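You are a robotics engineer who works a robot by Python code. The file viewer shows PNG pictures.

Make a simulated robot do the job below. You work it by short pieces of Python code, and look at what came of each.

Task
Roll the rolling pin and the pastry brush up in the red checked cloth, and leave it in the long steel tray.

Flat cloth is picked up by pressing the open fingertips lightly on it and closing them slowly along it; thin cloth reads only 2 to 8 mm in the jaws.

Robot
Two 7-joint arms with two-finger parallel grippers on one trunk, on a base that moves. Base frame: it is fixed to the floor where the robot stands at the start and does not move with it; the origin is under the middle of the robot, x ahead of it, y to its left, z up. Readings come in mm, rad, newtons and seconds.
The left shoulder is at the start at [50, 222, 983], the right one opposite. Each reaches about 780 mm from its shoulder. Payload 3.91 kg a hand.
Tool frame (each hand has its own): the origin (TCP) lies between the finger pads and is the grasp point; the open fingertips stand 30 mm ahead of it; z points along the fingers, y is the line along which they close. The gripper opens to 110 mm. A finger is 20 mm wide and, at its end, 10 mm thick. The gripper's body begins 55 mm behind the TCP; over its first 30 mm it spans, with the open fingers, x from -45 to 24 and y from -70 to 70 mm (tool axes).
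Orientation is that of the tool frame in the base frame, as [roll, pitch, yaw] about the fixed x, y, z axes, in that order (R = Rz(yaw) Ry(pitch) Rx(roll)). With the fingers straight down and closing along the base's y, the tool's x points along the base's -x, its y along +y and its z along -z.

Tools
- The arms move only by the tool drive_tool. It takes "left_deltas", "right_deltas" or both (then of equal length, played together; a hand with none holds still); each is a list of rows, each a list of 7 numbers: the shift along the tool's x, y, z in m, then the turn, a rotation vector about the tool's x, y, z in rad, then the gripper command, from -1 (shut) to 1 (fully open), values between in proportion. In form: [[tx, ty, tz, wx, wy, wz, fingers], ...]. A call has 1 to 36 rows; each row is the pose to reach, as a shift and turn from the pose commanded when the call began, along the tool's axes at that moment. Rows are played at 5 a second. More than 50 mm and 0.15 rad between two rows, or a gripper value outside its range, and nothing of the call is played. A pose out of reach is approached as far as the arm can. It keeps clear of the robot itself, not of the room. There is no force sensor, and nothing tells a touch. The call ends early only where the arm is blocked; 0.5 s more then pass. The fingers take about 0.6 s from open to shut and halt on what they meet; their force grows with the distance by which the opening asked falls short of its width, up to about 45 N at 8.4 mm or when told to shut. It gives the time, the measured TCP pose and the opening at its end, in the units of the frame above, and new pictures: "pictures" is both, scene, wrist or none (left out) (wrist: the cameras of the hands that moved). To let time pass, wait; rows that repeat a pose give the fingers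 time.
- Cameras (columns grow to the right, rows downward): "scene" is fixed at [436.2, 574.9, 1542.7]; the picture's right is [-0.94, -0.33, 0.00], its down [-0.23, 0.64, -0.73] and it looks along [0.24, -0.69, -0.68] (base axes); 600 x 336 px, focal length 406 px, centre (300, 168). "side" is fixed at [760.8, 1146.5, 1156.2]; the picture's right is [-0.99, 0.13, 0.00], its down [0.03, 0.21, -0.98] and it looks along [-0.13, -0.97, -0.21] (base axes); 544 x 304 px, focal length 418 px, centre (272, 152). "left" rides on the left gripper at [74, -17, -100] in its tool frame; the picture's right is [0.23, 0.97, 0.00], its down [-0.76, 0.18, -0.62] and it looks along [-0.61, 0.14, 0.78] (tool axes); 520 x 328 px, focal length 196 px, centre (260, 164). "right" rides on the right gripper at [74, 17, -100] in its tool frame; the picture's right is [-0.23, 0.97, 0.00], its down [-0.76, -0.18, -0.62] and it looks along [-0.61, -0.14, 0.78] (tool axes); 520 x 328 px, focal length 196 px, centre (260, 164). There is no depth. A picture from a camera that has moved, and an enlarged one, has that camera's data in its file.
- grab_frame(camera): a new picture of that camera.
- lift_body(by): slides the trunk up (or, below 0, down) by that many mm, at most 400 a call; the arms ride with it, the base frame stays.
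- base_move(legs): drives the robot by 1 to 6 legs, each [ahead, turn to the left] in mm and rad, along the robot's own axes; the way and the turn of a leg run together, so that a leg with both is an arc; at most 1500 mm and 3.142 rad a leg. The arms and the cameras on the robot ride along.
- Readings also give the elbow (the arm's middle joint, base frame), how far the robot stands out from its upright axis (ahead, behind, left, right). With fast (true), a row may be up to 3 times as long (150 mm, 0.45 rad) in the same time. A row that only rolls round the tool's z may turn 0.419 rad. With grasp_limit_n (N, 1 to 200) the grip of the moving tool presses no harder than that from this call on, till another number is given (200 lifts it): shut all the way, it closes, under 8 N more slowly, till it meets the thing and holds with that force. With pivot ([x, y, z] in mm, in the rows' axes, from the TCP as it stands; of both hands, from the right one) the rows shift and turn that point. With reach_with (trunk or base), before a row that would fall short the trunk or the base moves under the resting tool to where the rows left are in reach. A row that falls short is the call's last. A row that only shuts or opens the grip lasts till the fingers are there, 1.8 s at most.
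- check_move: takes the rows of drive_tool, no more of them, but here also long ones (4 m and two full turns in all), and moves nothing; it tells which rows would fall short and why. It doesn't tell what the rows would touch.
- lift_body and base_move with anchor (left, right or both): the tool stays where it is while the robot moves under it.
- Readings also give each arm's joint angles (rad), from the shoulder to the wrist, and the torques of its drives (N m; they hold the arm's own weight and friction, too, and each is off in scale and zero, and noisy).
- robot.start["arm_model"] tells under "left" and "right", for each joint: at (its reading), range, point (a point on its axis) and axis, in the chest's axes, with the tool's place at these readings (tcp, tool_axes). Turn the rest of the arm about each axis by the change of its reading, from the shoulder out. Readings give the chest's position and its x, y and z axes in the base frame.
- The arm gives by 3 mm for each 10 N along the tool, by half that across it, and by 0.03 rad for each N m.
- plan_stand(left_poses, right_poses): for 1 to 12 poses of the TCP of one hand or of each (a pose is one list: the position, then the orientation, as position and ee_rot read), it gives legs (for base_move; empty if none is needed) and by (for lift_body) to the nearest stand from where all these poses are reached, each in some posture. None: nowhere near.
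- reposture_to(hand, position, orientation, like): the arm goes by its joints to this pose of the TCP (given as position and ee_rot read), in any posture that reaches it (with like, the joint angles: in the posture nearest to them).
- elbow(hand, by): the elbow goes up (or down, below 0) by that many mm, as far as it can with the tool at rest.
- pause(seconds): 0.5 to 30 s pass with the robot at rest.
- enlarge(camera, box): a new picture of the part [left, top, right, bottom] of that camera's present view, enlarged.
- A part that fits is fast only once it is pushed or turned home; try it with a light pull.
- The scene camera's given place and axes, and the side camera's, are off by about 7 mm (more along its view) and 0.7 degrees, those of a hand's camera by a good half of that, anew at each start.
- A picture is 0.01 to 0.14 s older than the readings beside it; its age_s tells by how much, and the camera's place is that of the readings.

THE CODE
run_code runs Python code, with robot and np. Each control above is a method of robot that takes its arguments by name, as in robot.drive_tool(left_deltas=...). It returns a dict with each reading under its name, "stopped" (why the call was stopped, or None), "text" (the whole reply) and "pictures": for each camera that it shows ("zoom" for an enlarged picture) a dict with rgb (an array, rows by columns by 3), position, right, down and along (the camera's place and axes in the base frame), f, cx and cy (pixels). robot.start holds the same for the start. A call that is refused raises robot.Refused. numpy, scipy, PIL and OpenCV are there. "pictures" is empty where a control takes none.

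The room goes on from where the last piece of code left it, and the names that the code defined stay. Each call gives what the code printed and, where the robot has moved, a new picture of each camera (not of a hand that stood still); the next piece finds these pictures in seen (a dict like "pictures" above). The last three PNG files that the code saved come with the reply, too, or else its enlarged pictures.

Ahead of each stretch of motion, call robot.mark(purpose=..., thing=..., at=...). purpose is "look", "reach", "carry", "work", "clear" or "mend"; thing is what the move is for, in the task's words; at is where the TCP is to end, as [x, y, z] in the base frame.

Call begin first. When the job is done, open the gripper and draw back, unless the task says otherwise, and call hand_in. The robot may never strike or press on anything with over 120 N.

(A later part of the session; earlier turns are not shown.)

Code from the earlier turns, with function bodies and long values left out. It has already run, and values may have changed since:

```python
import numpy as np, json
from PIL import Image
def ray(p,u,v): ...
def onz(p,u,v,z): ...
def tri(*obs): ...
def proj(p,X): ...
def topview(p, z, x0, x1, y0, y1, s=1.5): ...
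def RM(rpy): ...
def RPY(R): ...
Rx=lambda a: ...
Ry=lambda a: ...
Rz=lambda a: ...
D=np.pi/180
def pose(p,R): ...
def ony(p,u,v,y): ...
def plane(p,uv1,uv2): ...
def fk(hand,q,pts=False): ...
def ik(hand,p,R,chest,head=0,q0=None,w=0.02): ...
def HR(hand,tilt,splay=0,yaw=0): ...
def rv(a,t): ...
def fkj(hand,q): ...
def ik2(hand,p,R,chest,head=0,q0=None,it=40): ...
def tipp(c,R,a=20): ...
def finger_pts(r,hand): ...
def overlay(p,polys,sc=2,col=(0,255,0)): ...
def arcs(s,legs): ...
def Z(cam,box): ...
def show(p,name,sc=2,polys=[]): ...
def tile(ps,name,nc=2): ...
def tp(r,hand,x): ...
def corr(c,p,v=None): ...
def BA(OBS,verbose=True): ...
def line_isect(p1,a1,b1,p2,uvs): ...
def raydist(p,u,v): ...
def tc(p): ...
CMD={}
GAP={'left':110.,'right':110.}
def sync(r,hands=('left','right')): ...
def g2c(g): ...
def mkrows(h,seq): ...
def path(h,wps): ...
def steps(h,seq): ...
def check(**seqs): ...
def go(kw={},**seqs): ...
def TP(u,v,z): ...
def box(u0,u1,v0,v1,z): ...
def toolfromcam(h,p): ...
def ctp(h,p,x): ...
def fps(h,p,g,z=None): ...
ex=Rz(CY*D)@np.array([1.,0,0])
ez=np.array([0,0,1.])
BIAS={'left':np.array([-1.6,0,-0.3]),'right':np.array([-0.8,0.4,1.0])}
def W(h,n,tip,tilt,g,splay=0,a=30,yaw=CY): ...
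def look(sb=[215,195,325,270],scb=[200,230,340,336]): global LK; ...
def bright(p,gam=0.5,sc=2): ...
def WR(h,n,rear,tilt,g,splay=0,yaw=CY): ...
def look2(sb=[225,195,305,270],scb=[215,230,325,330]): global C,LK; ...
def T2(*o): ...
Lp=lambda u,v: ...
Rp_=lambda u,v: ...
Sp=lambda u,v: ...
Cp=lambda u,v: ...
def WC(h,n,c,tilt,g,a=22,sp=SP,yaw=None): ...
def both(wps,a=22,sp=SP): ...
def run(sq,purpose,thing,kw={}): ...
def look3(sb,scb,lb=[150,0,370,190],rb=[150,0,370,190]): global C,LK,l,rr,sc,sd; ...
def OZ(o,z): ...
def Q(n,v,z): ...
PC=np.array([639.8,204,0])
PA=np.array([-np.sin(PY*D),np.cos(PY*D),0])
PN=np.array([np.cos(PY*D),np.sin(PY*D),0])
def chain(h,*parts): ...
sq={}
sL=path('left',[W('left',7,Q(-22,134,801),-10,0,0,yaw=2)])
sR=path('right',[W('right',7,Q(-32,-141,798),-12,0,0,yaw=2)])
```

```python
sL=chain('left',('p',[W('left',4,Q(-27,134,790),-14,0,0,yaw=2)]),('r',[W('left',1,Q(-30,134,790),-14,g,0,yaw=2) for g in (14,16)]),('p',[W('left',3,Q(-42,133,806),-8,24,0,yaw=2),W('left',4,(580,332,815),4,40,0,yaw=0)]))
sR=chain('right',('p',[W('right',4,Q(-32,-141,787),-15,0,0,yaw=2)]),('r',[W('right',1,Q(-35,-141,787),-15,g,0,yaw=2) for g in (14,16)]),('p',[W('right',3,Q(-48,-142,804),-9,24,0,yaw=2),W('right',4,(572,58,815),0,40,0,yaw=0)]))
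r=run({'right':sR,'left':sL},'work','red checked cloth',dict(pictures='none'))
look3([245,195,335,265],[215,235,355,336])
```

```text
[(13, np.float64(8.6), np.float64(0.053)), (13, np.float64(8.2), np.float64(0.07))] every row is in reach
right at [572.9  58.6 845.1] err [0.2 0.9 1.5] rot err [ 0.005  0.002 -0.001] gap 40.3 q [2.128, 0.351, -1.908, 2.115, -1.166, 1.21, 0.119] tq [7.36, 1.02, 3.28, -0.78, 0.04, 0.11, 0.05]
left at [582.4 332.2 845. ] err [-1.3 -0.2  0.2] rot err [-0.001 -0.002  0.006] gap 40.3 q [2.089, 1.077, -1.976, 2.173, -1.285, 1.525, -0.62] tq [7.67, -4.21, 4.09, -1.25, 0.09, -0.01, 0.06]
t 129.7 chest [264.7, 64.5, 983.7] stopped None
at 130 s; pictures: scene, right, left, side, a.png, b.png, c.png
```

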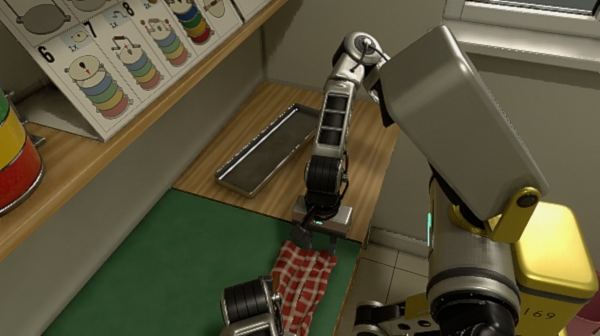

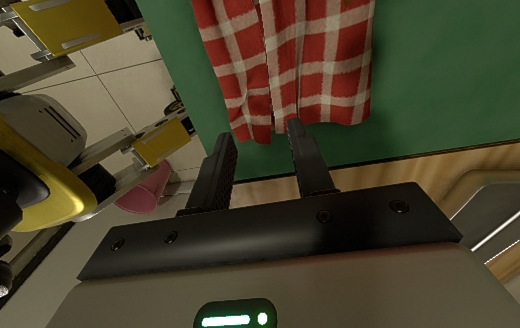

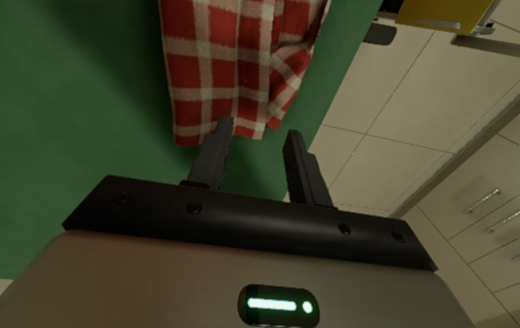

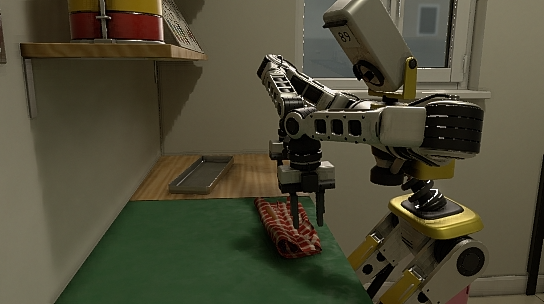

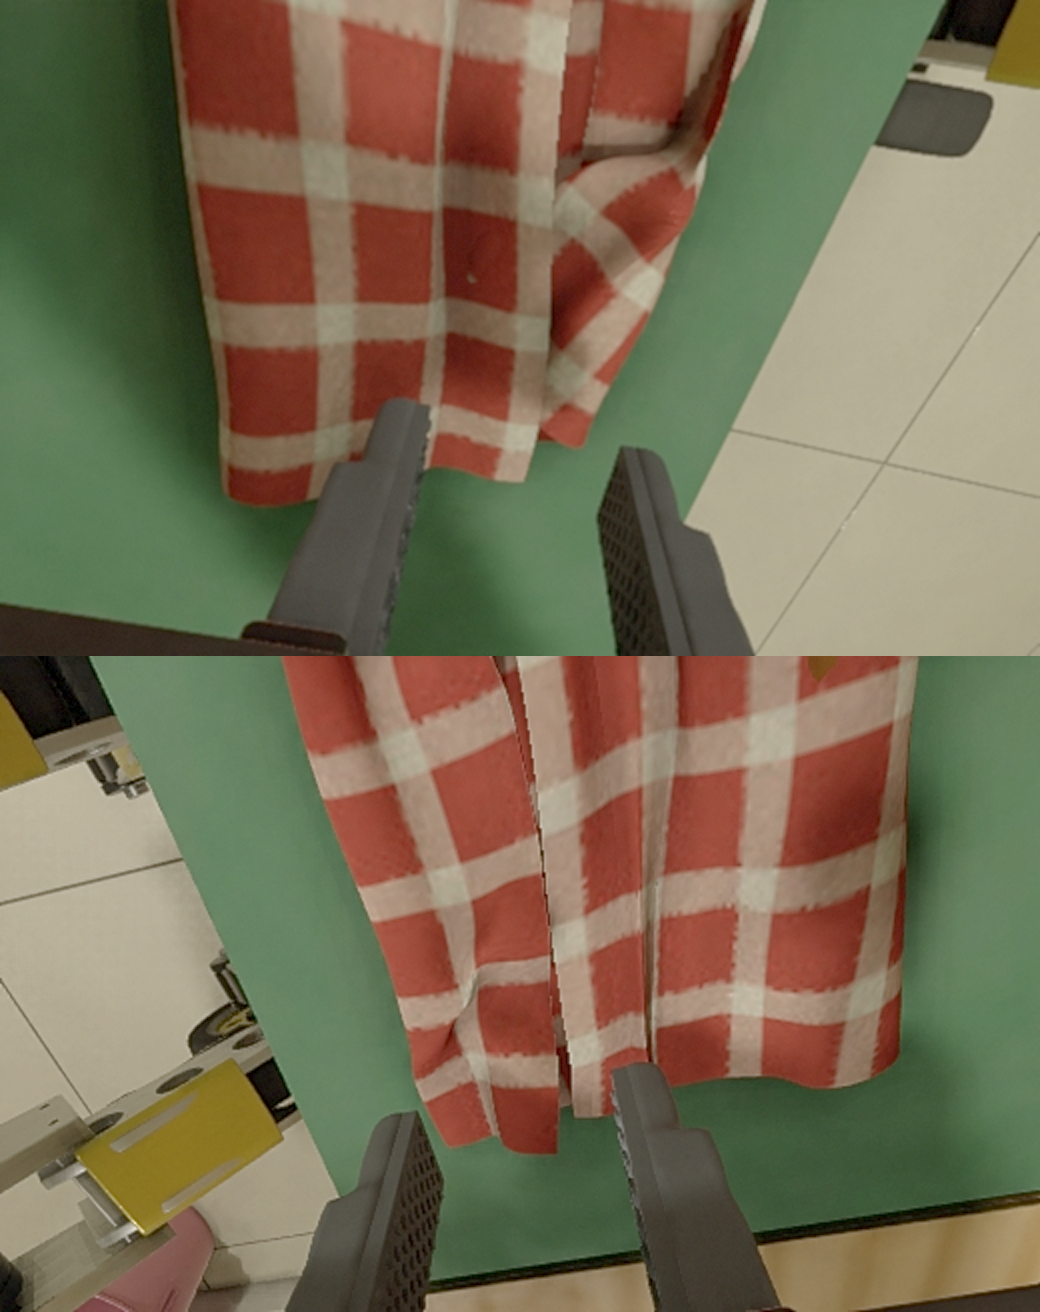

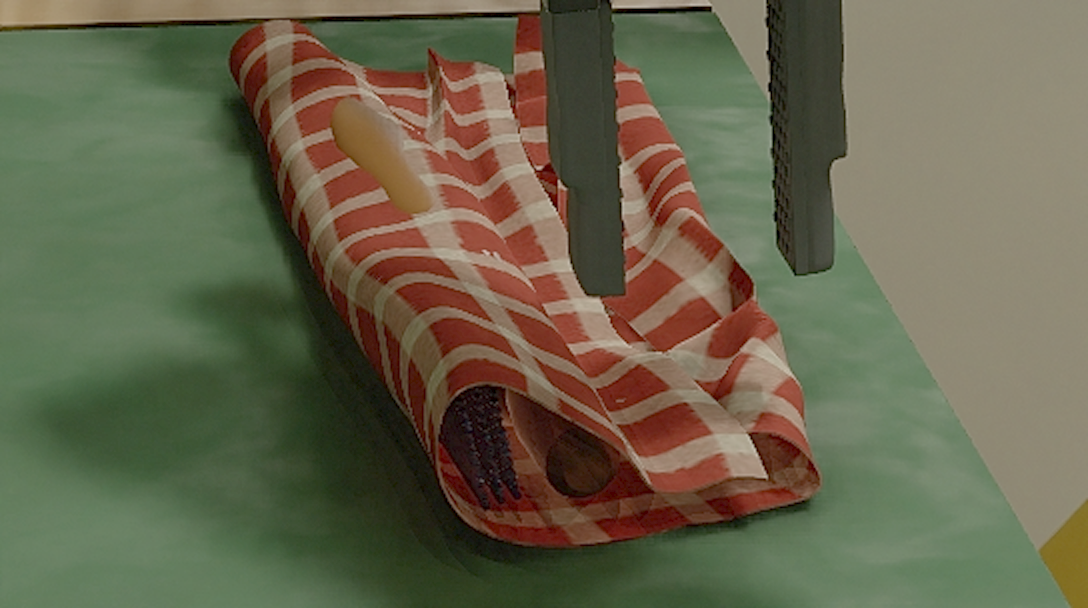

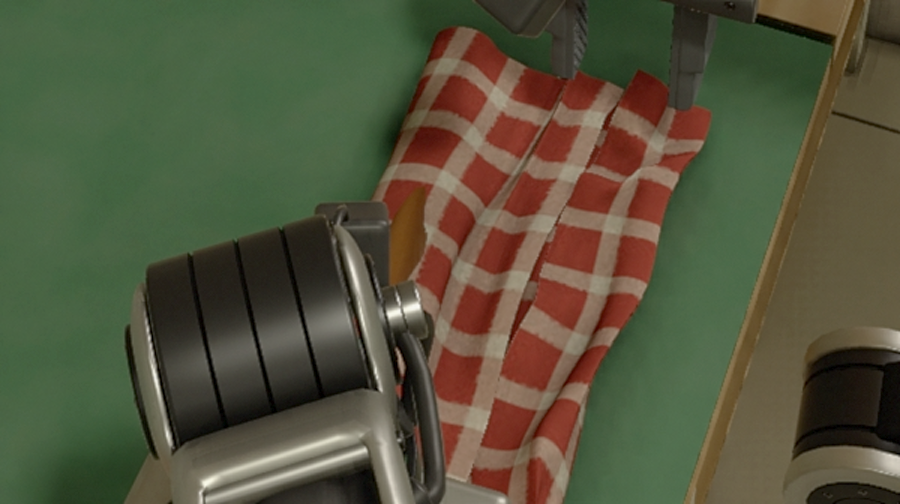

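```python
print('pin left end',OZ(Sp(580,467),773))
print('inner corner L',T2(Lp(524,482),Sp(766,477)))
print('fold L side',T2(Lp(585,445),Sp(818,482)))
print('inner corner R',T2(Rp_(575,1117),Cp(621,90)),'near corner R',T2(Rp_(557,1152),Cp(639,70),Sp(519,16)),'fold R',T2(Rp_(447,1145),Cp(711,108),Sp(640,70)))
for z in (762,770,778):
    print(z,'L outline',[OZ(Lp(*uv),z)[:2].tolist() for uv in ((585,440),(615,385),(660,300),(697,200),(715,140),(755,30))],'inner edge',[OZ(Lp(*uv),z)[:2].tolist() for uv in ((540,410),(550,330),(555,200),(567,50))])
    print(z,'R outline',[OZ(Rp_(*uv),z)[:2].tolist() for uv in ((420,1090),(400,1010),(362,900),(320,785),(285,665))],'inner edge',[OZ(Rp_(*uv),z)[:2].tolist() for uv in ((568,1050),(552,940),(540,810),(520,670))])
a=Z('left',[235,0,335,130]);b=Z('right',[195,0,295,160])
Image.fromarray(np.vstack([bright(a,0.6),bright(b,0.6)])).save('a.png')
Image.fromarray(bright(Z('side',[280,228,330,262]),0.55)).save('b.png')
```

```text
pin left end [613.8 347.6 773. ]
inner corner L (array([570.1, 359.5, 773.7]), [0.8, 0.8])
fold L side (array([553.9, 347.9, 766.2]), [1.2, 1.2])
inner corner R (array([581.8,  32.3, 768.4]), [0.3, 0.3]) near corner R (array([575.3,  28.3, 780.3]), [0.4, 0.3, 0.3]) fold R (array([538.6,  26. , 760.7]), [1.1, 3.6, 4.1])
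762 L outline [[552.0, 348.7], [548.4, 329.9], [543.9, 304.4], [543.3, 279.8], [544.0, 267.1], [543.6, 246.2]] inner edge [[567.9, 341.7], [570.9, 318.2], [577.6, 287.2], [582.4, 258.5]]
762 R outline [[537.9, 47.7], [540.3, 72.2], [540.6, 101.1], [540.3, 126.3], [541.9, 147.7]] inner edge [[583.3, 50.2], [585.0, 80.8], [588.2, 109.8], [589.5, 135.5]]
770 L outline [[554.3, 344.7], [550.9, 326.7], [546.6, 302.4], [546.0, 278.8], [546.6, 266.6], [546.2, 246.7]] inner edge [[569.5, 338.0], [572.3, 315.5], [578.8, 285.9], [583.4, 258.5]]
770 R outline [[540.2, 51.4], [542.5, 74.9], [542.8, 102.5], [542.6, 126.5], [544.1, 147.0]] inner edge [[583.7, 53.8], [585.3, 83.1], [588.3, 110.8], [589.6, 135.3]]
778 L outline [[556.6, 340.7], [553.3, 323.5], [549.2, 300.3], [548.7, 277.8], [549.3, 266.2], [548.9, 247.2]] inner edge [[571.1, 334.3], [573.8, 312.8], [579.9, 284.5], [584.3, 258.4]]
778 R outline [[542.5, 55.1], [544.8, 77.5], [545.0, 103.9], [544.8, 126.8], [546.2, 146.4]] inner edge [[584.0, 57.4], [585.6, 85.3], [588.5, 111.8], [589.7, 135.2]]
at 130 s; pictures: a.png, b.png
```

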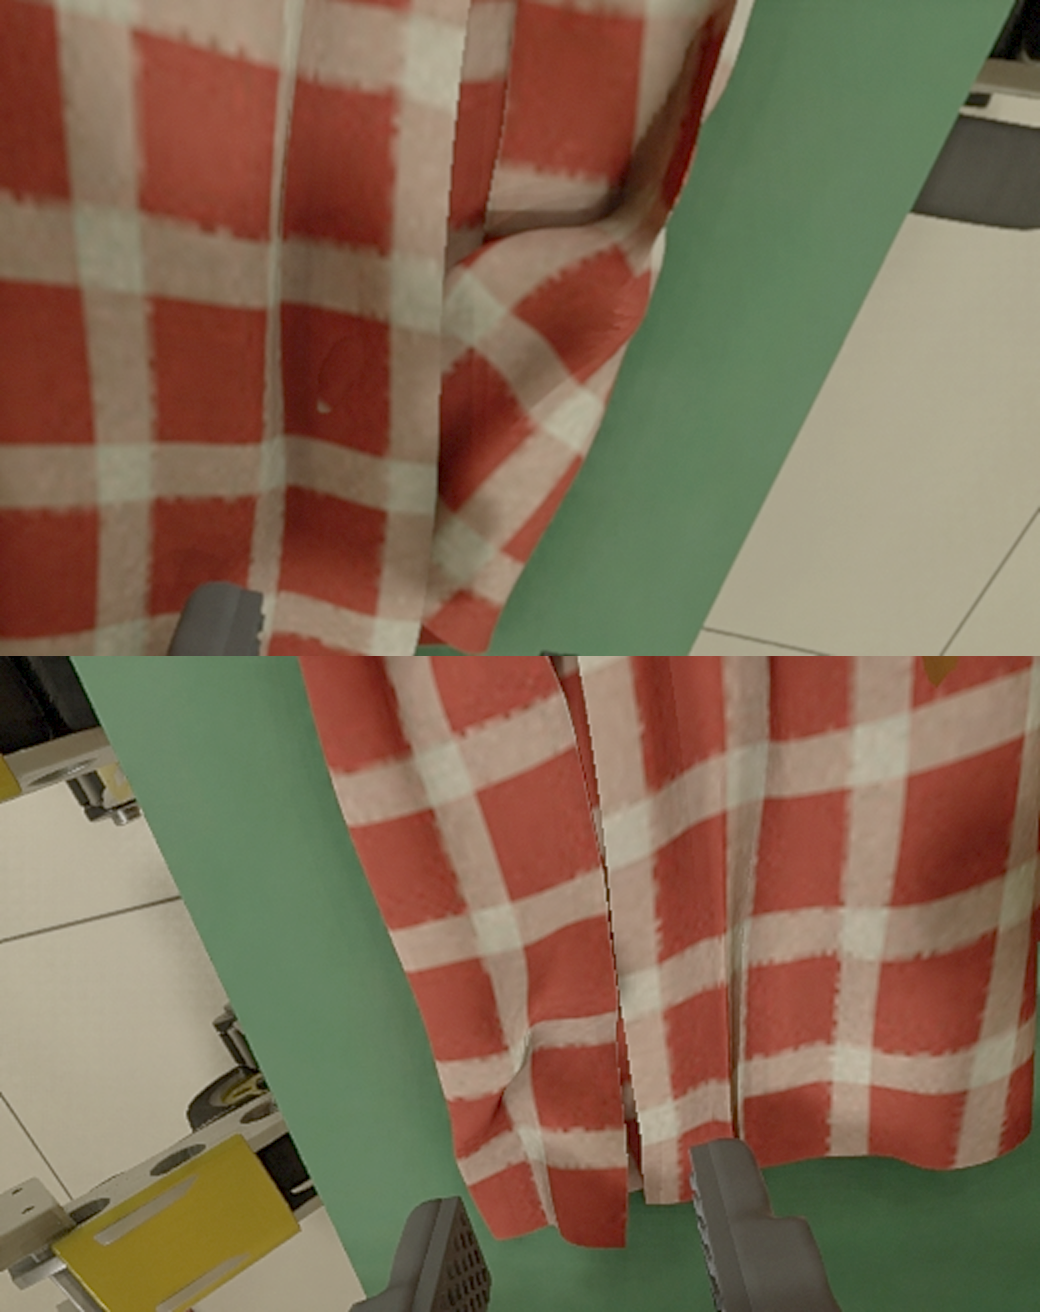

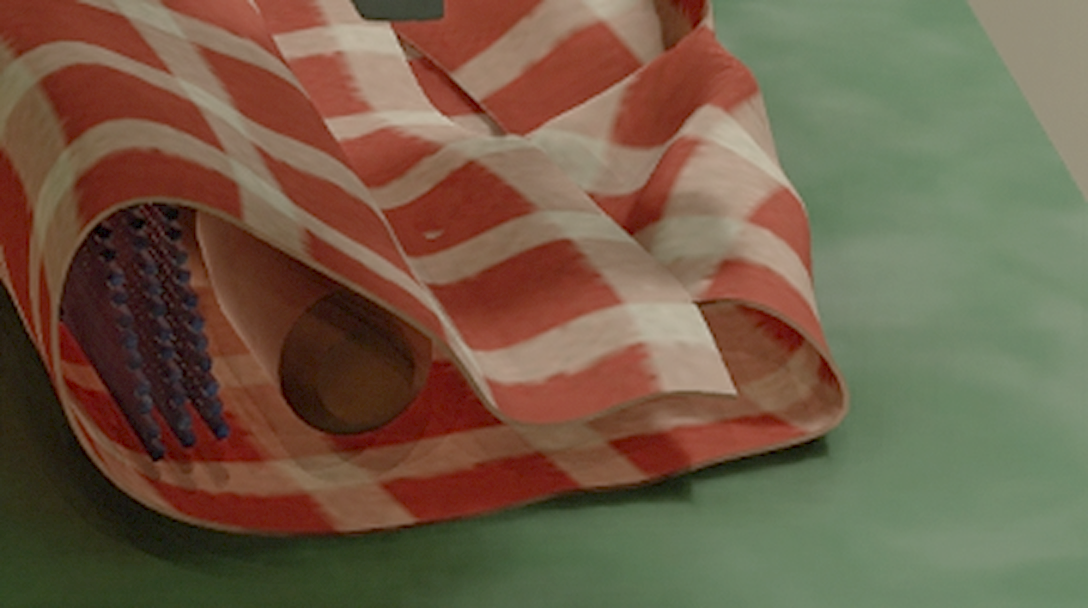

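```python
def WN(h,n,near,tilt,g,sp,yw): return WR(h,n,near,tilt,g,sp,yw)
nL=np.array([540.5,301,767.5]);nR=np.array([535.5,54,762.7])
sL=chain('left',('p',[WN('left',4,nL+[1,3,24],10,21,5,4),WN('left',3,nL,10,21,5,4)]),('r',[WN('left',1,nL+ex*d,10,g,5,4) for g,d in ((21,0),(16,1),(11,2),(6,3),(2,4),(0,4),(0,4))]),('p',[WN('left',5,nL+[12,3,30],10,0,5,4)]))
sR=chain('right',('p',[WN('right',4,nR+[2,0,28],0,28,5,0),WN('right',3,nR,0,28,5,0)]),('r',[WN('right',1,nR+ex*d,0,g,5,0) for g,d in ((28,0),(22,1),(15,2),(9,3),(3,4),(0,4),(0,4))]),('p',[WN('right',5,nR+[16,-2,34],0,0,5,0)]))
r=run({'right':sR,'left':sL},'reach','red checked cloth',dict(pictures='none'))
look3([245,195,335,265],[215,235,355,336])
```

```text
[(19, np.float64(11.8), np.float64(0.03)), (19, np.float64(14.6), np.float64(0.054))] every row is in reach
right at [552.3  50.1 827.3] err [0.1 1.  2.1] rot err [ 0.002 -0.001 -0.001] gap 2.0 q [2.11, 0.417, -1.941, 2.255, -1.271, 1.087, 0.206] tq [6.9, -0.29, 3.36, -0.94, -0.04, 0.07, 0.05]
left at [557.4 306.8 826.6] err [-1.7 -0.6 -0.2] rot err [ 0.001 -0.002  0.002] gap 1.7 q [2.019, 1.077, -1.974, 2.215, -1.211, 1.454, -0.52] tq [8.14, -3.3, 4.02, -0.55, 0.19, 0.04, 0.05]
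t 134.0 chest [264.5, 63.5, 984.0] stopped None
at 134 s; pictures: scene, right, left, side, a.png, b.png, c.png
```

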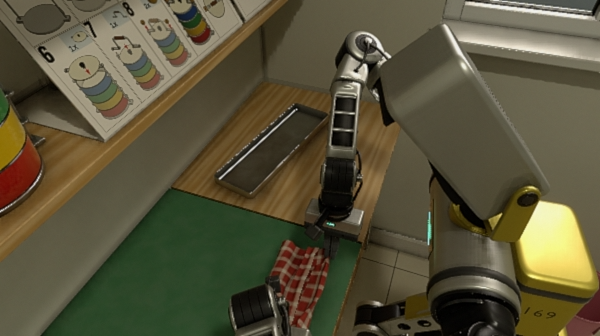

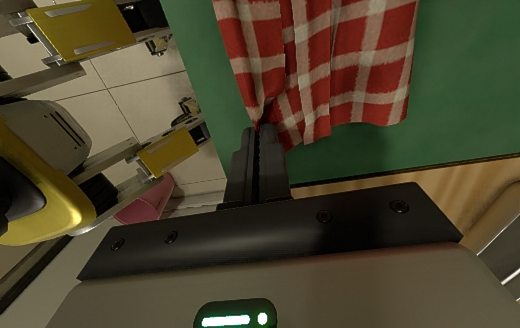

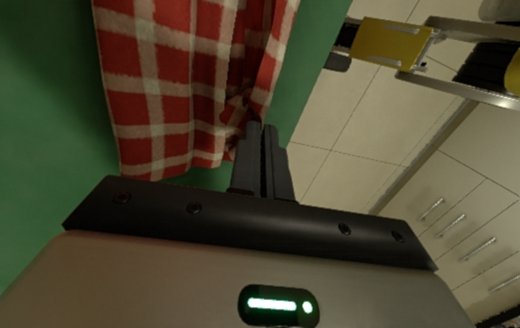

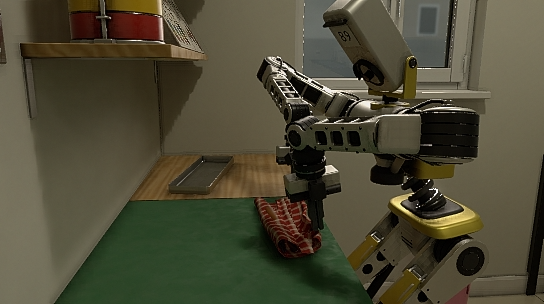

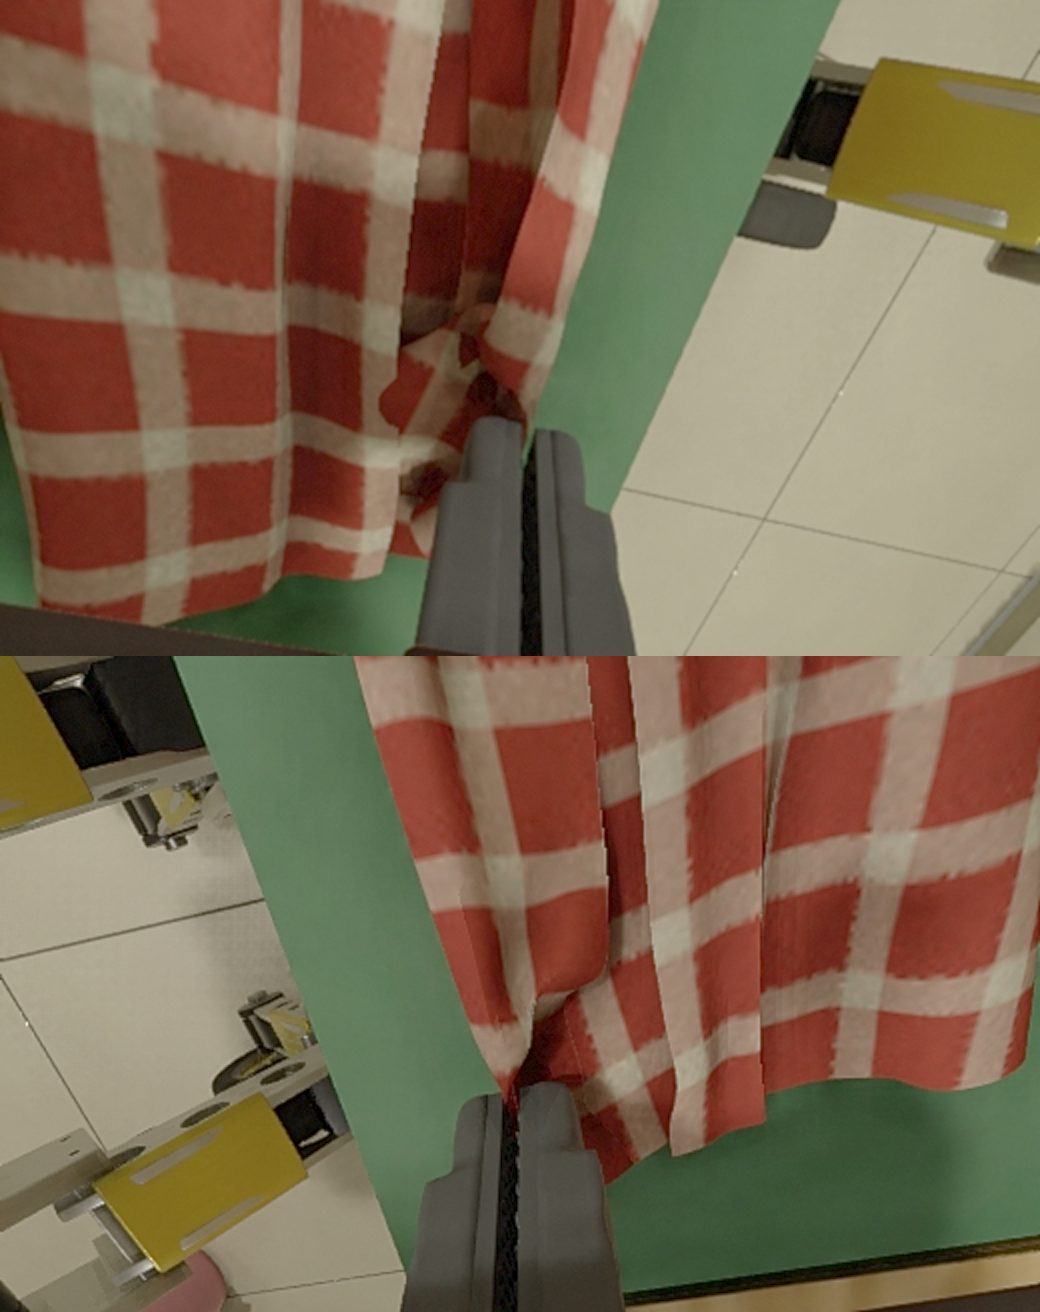

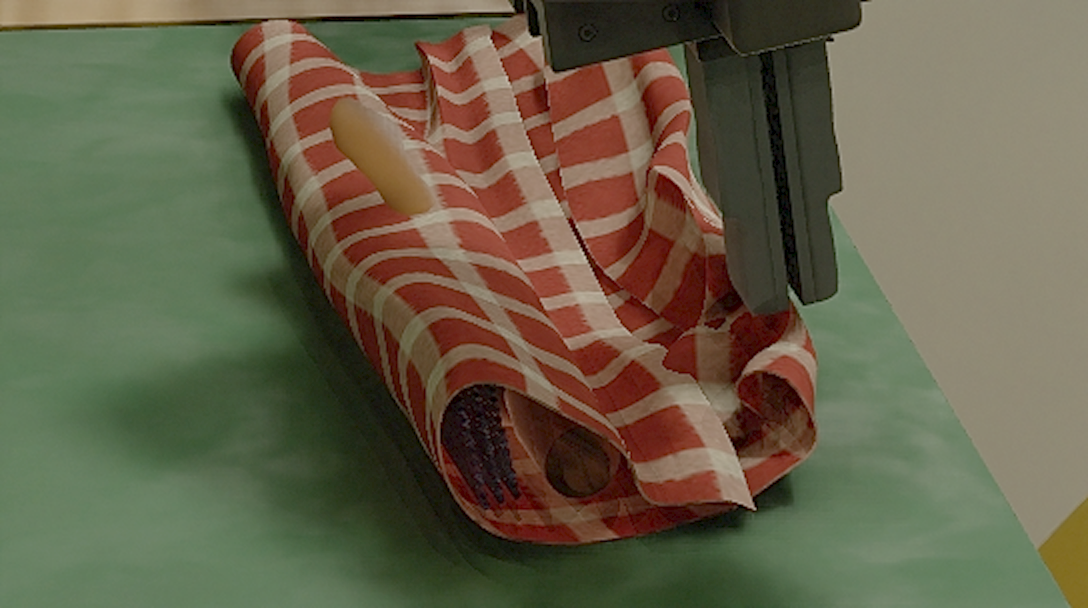

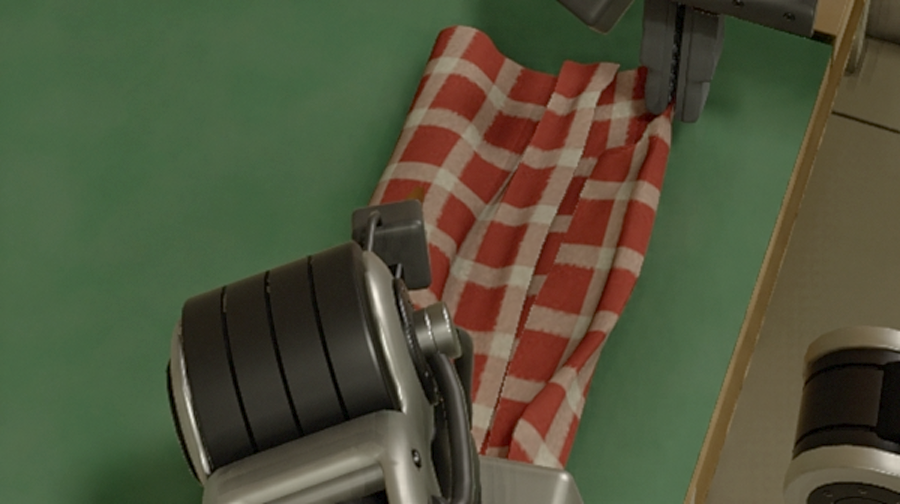

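```python
a=Z('left',[215,60,300,145]);b=Z('side',[295,222,330,258])
Image.fromarray(bright(a,0.5)).save('a.png');Image.fromarray(bright(b,0.45)).save('b.png')
Image.fromarray(bright(Z('right',[215,70,300,160]),0.5)).save('c.png')
```

```text
at 134 s; pictures: a.png, b.png, c.png
```

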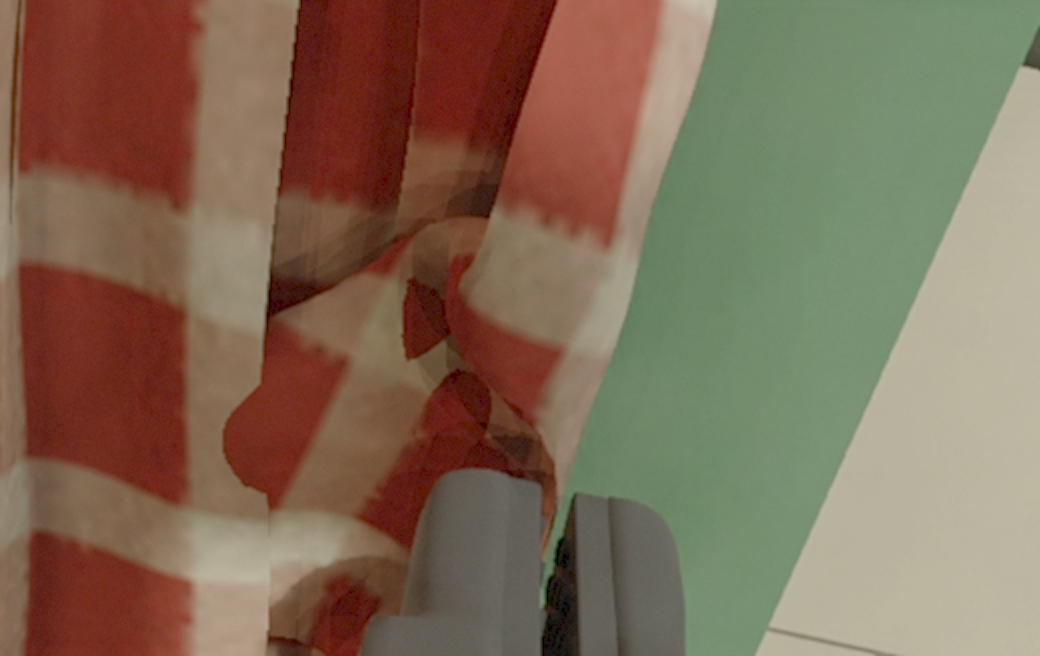

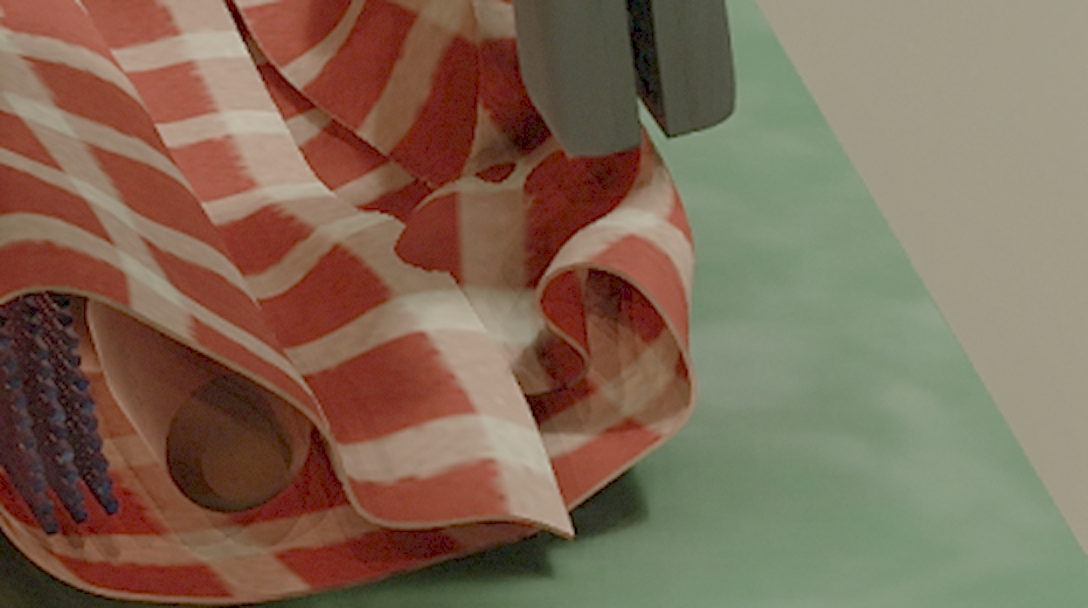

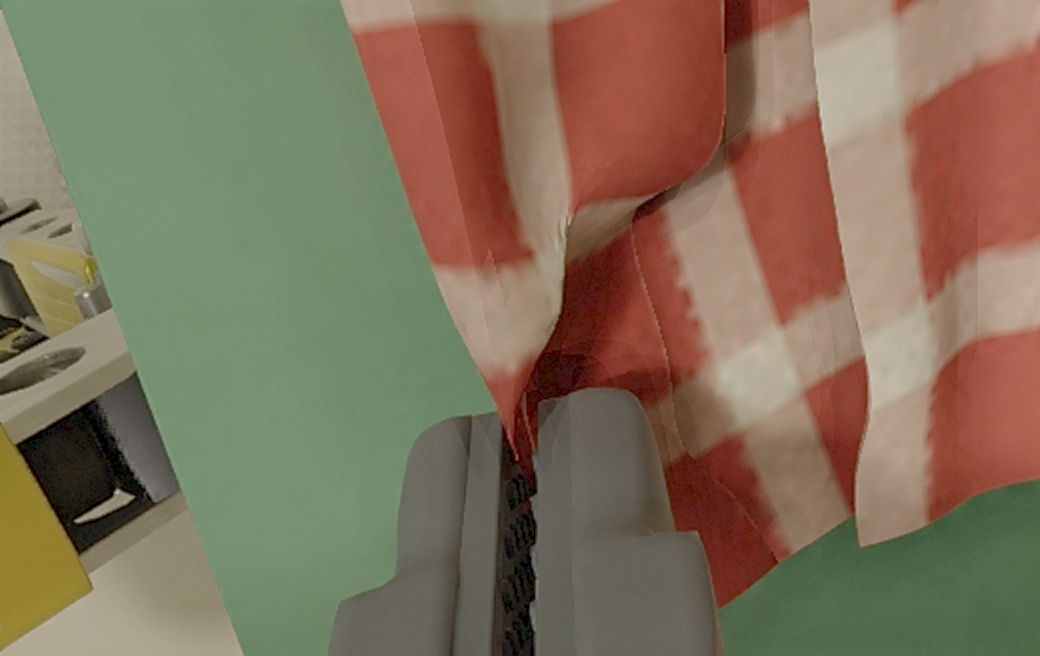

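```python
print('barrel shoulder',T2(Cp(420,189),Sp(345,98)),'left end',OZ(Sp(580,466),773))
PC=np.array([627.5,201,0]);PY=5.3
PA=np.array([-np.sin(PY*D),np.cos(PY*D),0]);PN=np.array([np.cos(PY*D),np.sin(PY*D),0])
for h in CMD:
    p,R=CMD[h];t0=p+BIAS[h]+30*R[:,2];print(h,(t0-PC)@PN,(t0-PC)@PA,t0[2])
sL=path('left',[W('left',4,Q(-53,112,820),5,0,5,yaw=5),W('left',4,Q(-32,113,838),-2,0,5,yaw=5)])
sR=path('right',[W('right',4,Q(-68,-145,826),-3,0,5,yaw=3),W('right',4,Q(-36,-146,848),-8,0,5,yaw=5)])
r=run({'right':sR,'left':sL},'work','red checked cloth',dict(pictures='none'))
look3([240,185,340,265],[215,235,355,336])
```

```text
barrel shoulder (array([643.9, 122.9, 788.4]), [0.2, 0.2]) left end [613.7 347.  773. ]
left -65.16518185684782 109.48743797150408 797.5
right -89.4382945915659 -141.34281538356404 796.7
[(8, np.float64(12.1), np.float64(0.031)), (8, np.float64(8.3), np.float64(0.04))] every row is in reach
right at [602.1  49.5 878.6] err [0.2 0.5 2.4] rot err [-0.002 -0.002 -0.003] gap 2.0 q [2.18, 0.463, -1.873, 2.143, -1.253, 1.203, 0.005] tq [7.0, -0.45, 3.59, -1.62, -0.04, 0.18, -0.03]
left at [583.1 314.1 867.7] err [-2.4  0.6 -0.1] rot err [ 0.    -0.003 -0.001] gap 1.6 q [2.107, 1.117, -1.895, 2.232, -1.285, 1.468, -0.496] tq [8.09, -3.99, 4.29, -1.33, 0.0, -0.05, 0.11]
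t 136.1 chest [264.5, 63.4, 984.0] stopped None
at 136 s; pictures: scene, right, left, side, a.png, b.png, c.png
```

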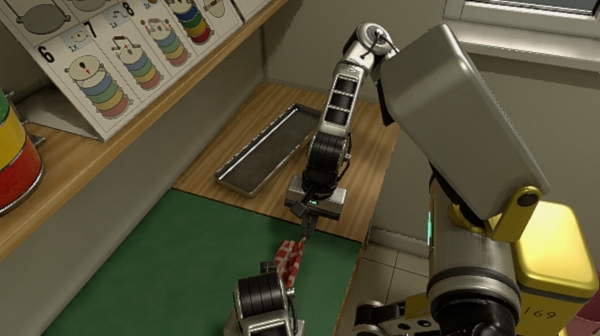

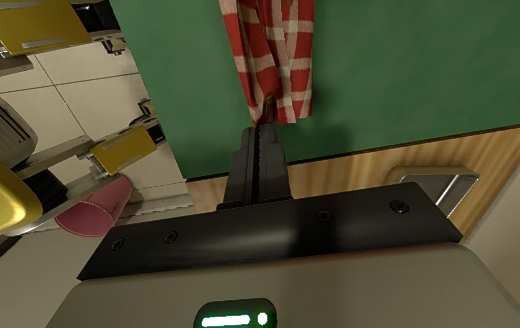

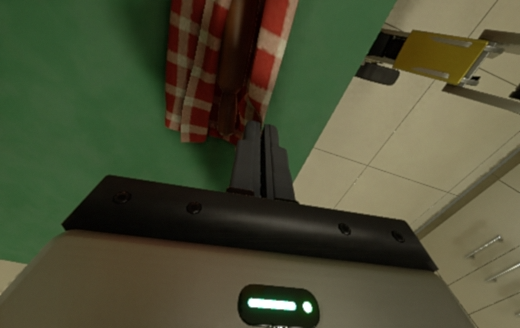

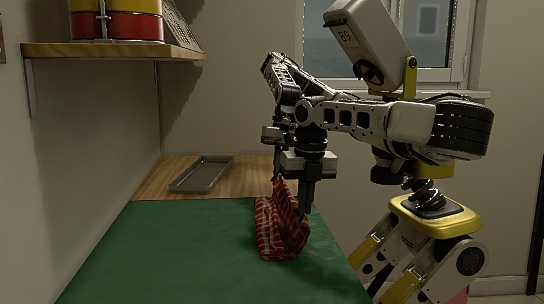

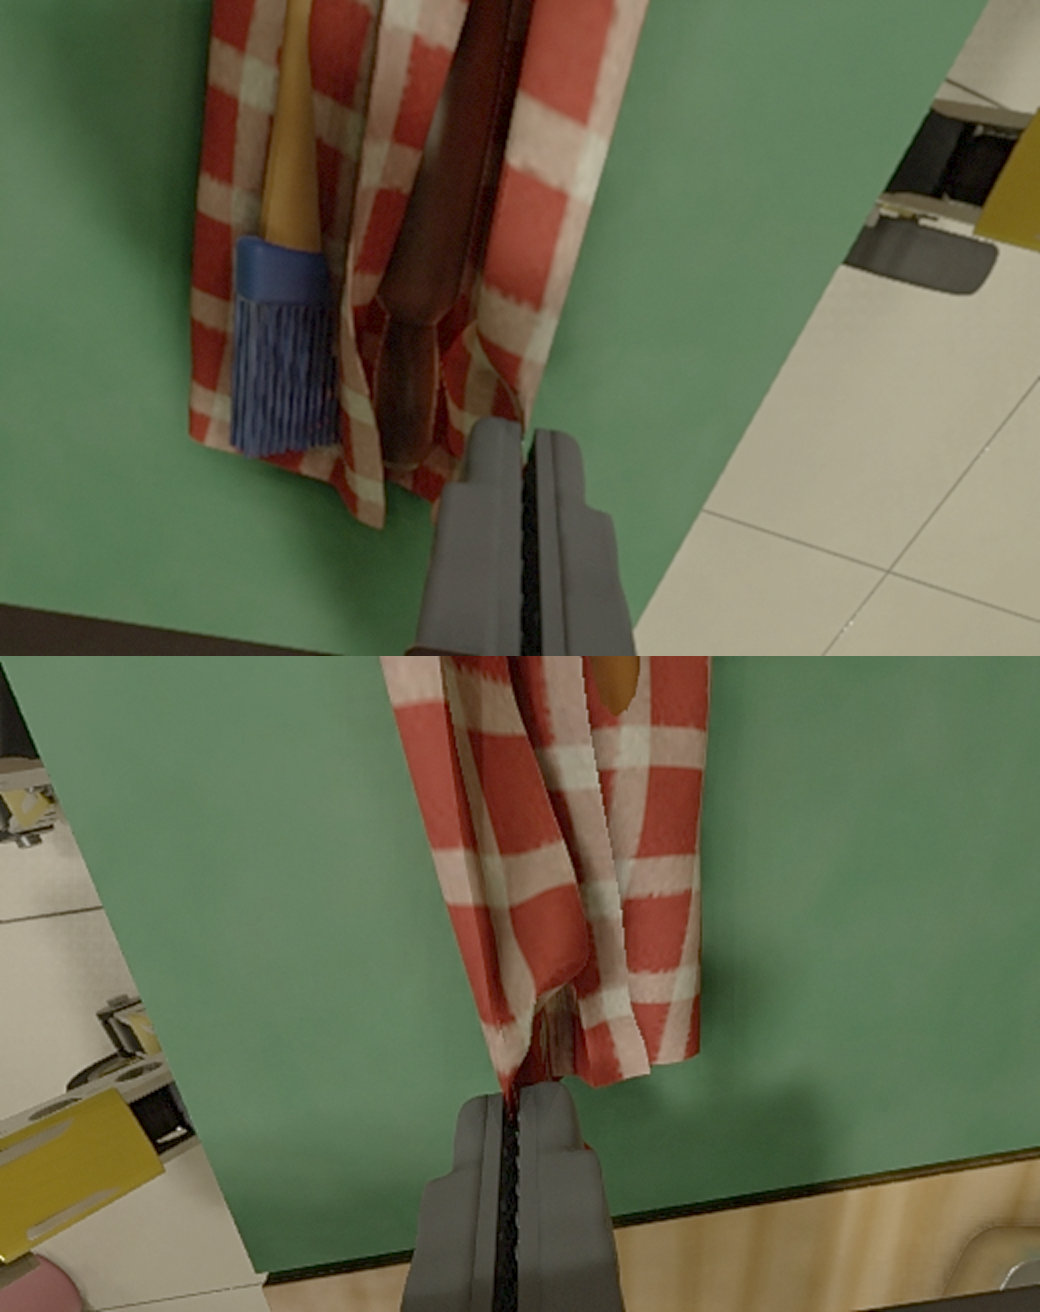

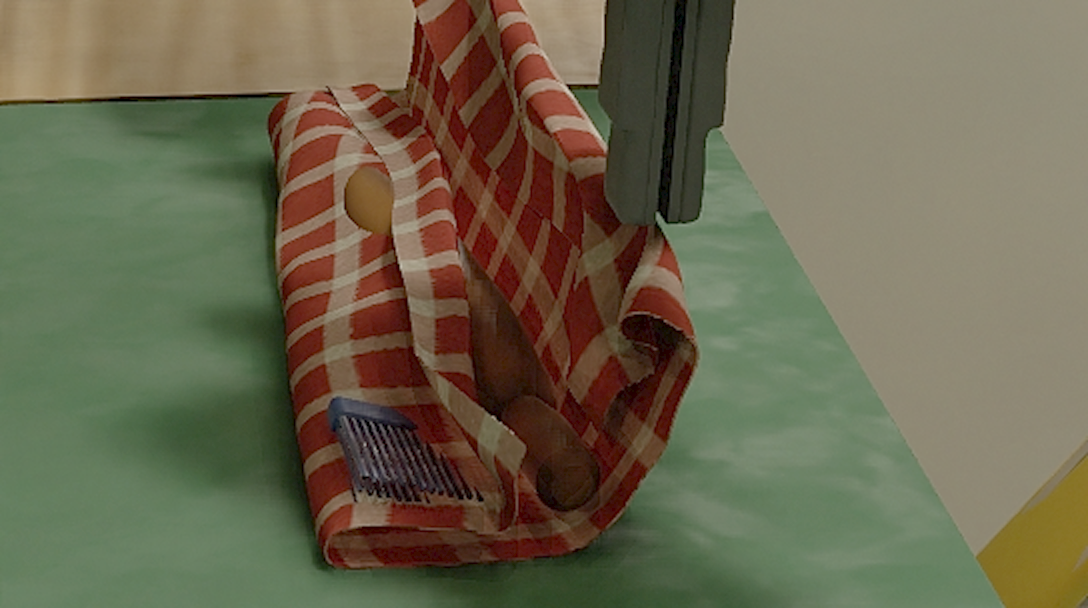

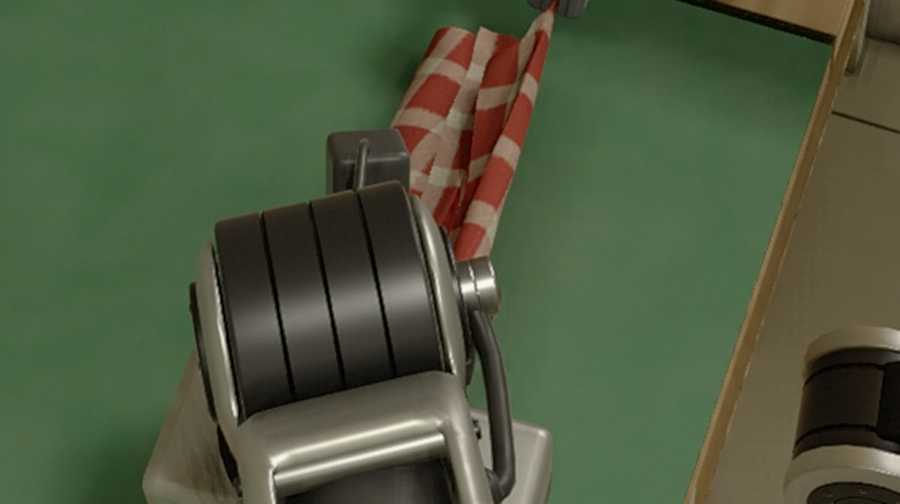

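```python
a=Z('left',[160,0,290,150]);b=Z('side',[252,222,312,265]);c=Z('side',[250,190,305,240])
Image.fromarray(bright(a,0.55)).save('a.png');Image.fromarray(bright(b,0.45)).save('b.png');Image.fromarray(bright(c,0.45)).save('c.png')
print('pin left end',T2(Sp(567,478),Lp(402,455)))
print('ferrule far top',T2(Sp(338,400),Lp(243,245)),'bristle far end',T2(Sp(357,495),Lp(235,445)),'bristle near end',T2(Sp(482,497),Lp(335,445)))
print('inner corner',T2(Sp(522,447),Lp(382,526)))
```

```text
pin left end (array([616.2, 347.8, 775.2]), [0.0, 0.0])
ferrule far top (array([671.6, 299.5, 779.1]), [2.6, 2.6]) bristle far end (array([671.3, 359.2, 777.7]), [4.3, 4.3]) bristle near end (array([639. , 352. , 772.7]), [1.4, 1.4])
inner corner (array([623.7, 363.6, 792. ]), [7.8, 7.8])
at 138 s; pictures: a.png, b.png, c.png
```

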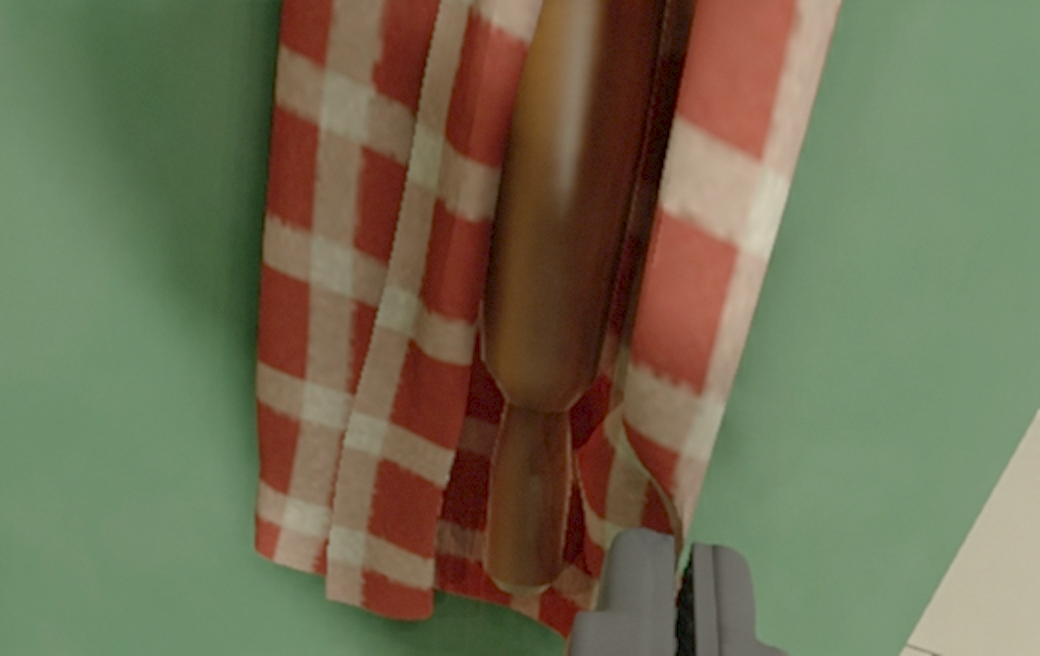

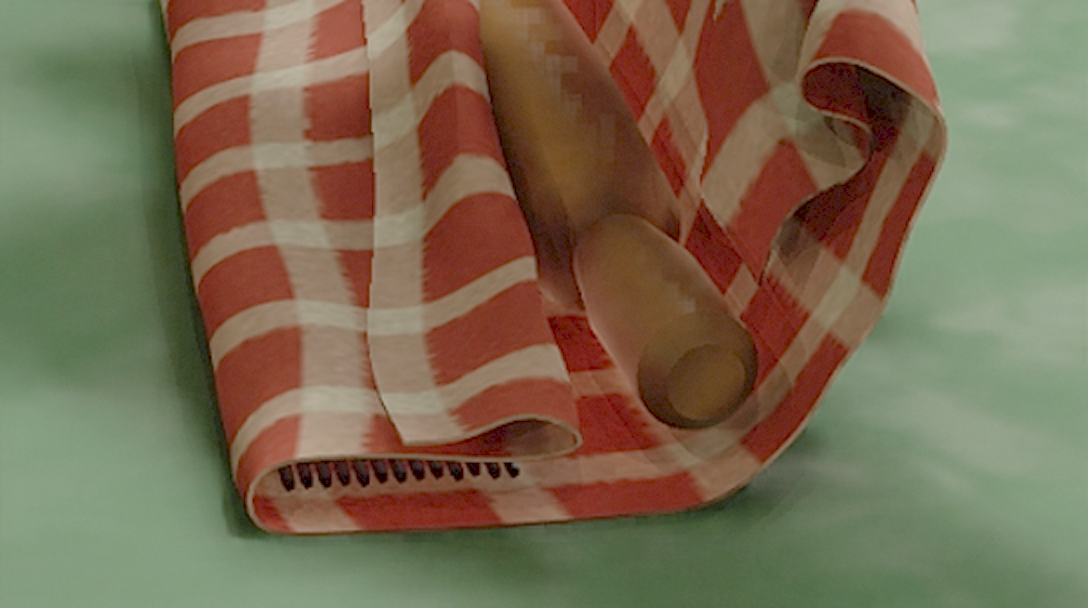

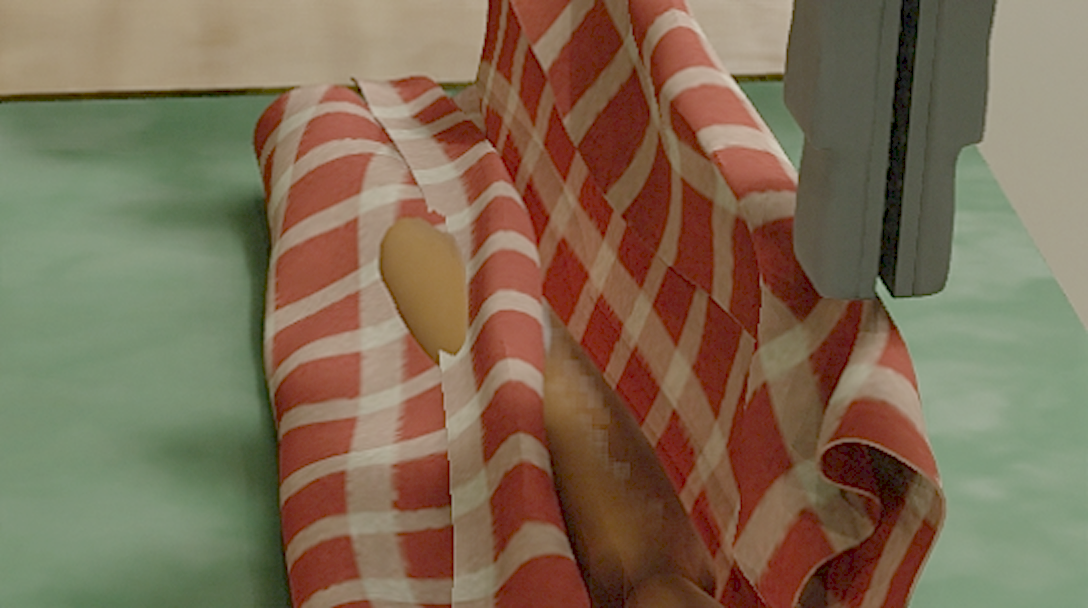

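```python
sL=chain('left',('p',[W('left',4,Q(-68,112,815),6,0,5,yaw=5),W('left',4,Q(-86,111,771),12,0,5,yaw=5)]),('r',[W('left',1,Q(-88,111,772),12,g,5,yaw=5) for g in (14,16)]),('p',[W('left',3,Q(-84,108,808),11,16,9,yaw=5),W('left',4,Q(-10,90,828),6,6,18,yaw=5),W('left',4,Q(42,80,815),3,0,22,yaw=5)]))
sR=chain('right',('p',[W('right',4,Q(-76,-145,820),-3,0,5,yaw=5),W('right',4,Q(-97,-144,771),0,0,5,yaw=5)]),('r',[W('right',1,Q(-99,-144,772),0,g,5,yaw=5) for g in (14,16)]),('p',[W('right',3,Q(-95,-138,810),0,16,9,yaw=5),W('right',4,Q(-18,-100,830),1,6,18,yaw=5),W('right',4,Q(38,-80,815),3,0,22,yaw=5)]))
r=run({'right':sR,'left':sL},'mend','red checked cloth',dict(pictures='none'))
import time;time.sleep(0.8)
look3([245,195,340,265],[215,235,355,336])
```

```text
[(21, np.float64(27.3), np.float64(0.045)), (21, np.float64(23.8), np.float64(0.051))] every row is in reach
right at [675.2 114.5 844. ] err [-0.7  1.   2.6] rot err [ 0.002 -0.003  0.003] gap 0.0 q [1.881, 0.412, -1.831, 1.738, -1.124, 1.049, -0.36] tq [9.64, 0.74, 4.42, -0.39, 0.0, -0.2, 0.04]
left at [661.7 295.9 845. ] err [-2.3 -0.4  2.3] rot err [-0.002  0.001 -0.001] gap 0.0 q [1.916, 1.014, -1.885, 1.869, -1.091, 1.262, -0.801] tq [9.49, -3.11, 4.77, -0.9, 0.22, -0.26, 0.06]
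t 143.1 chest [264.4, 64.0, 982.5] stopped None
at 143 s; pictures: scene, right, left, side, a.png, b.png, c.png
```

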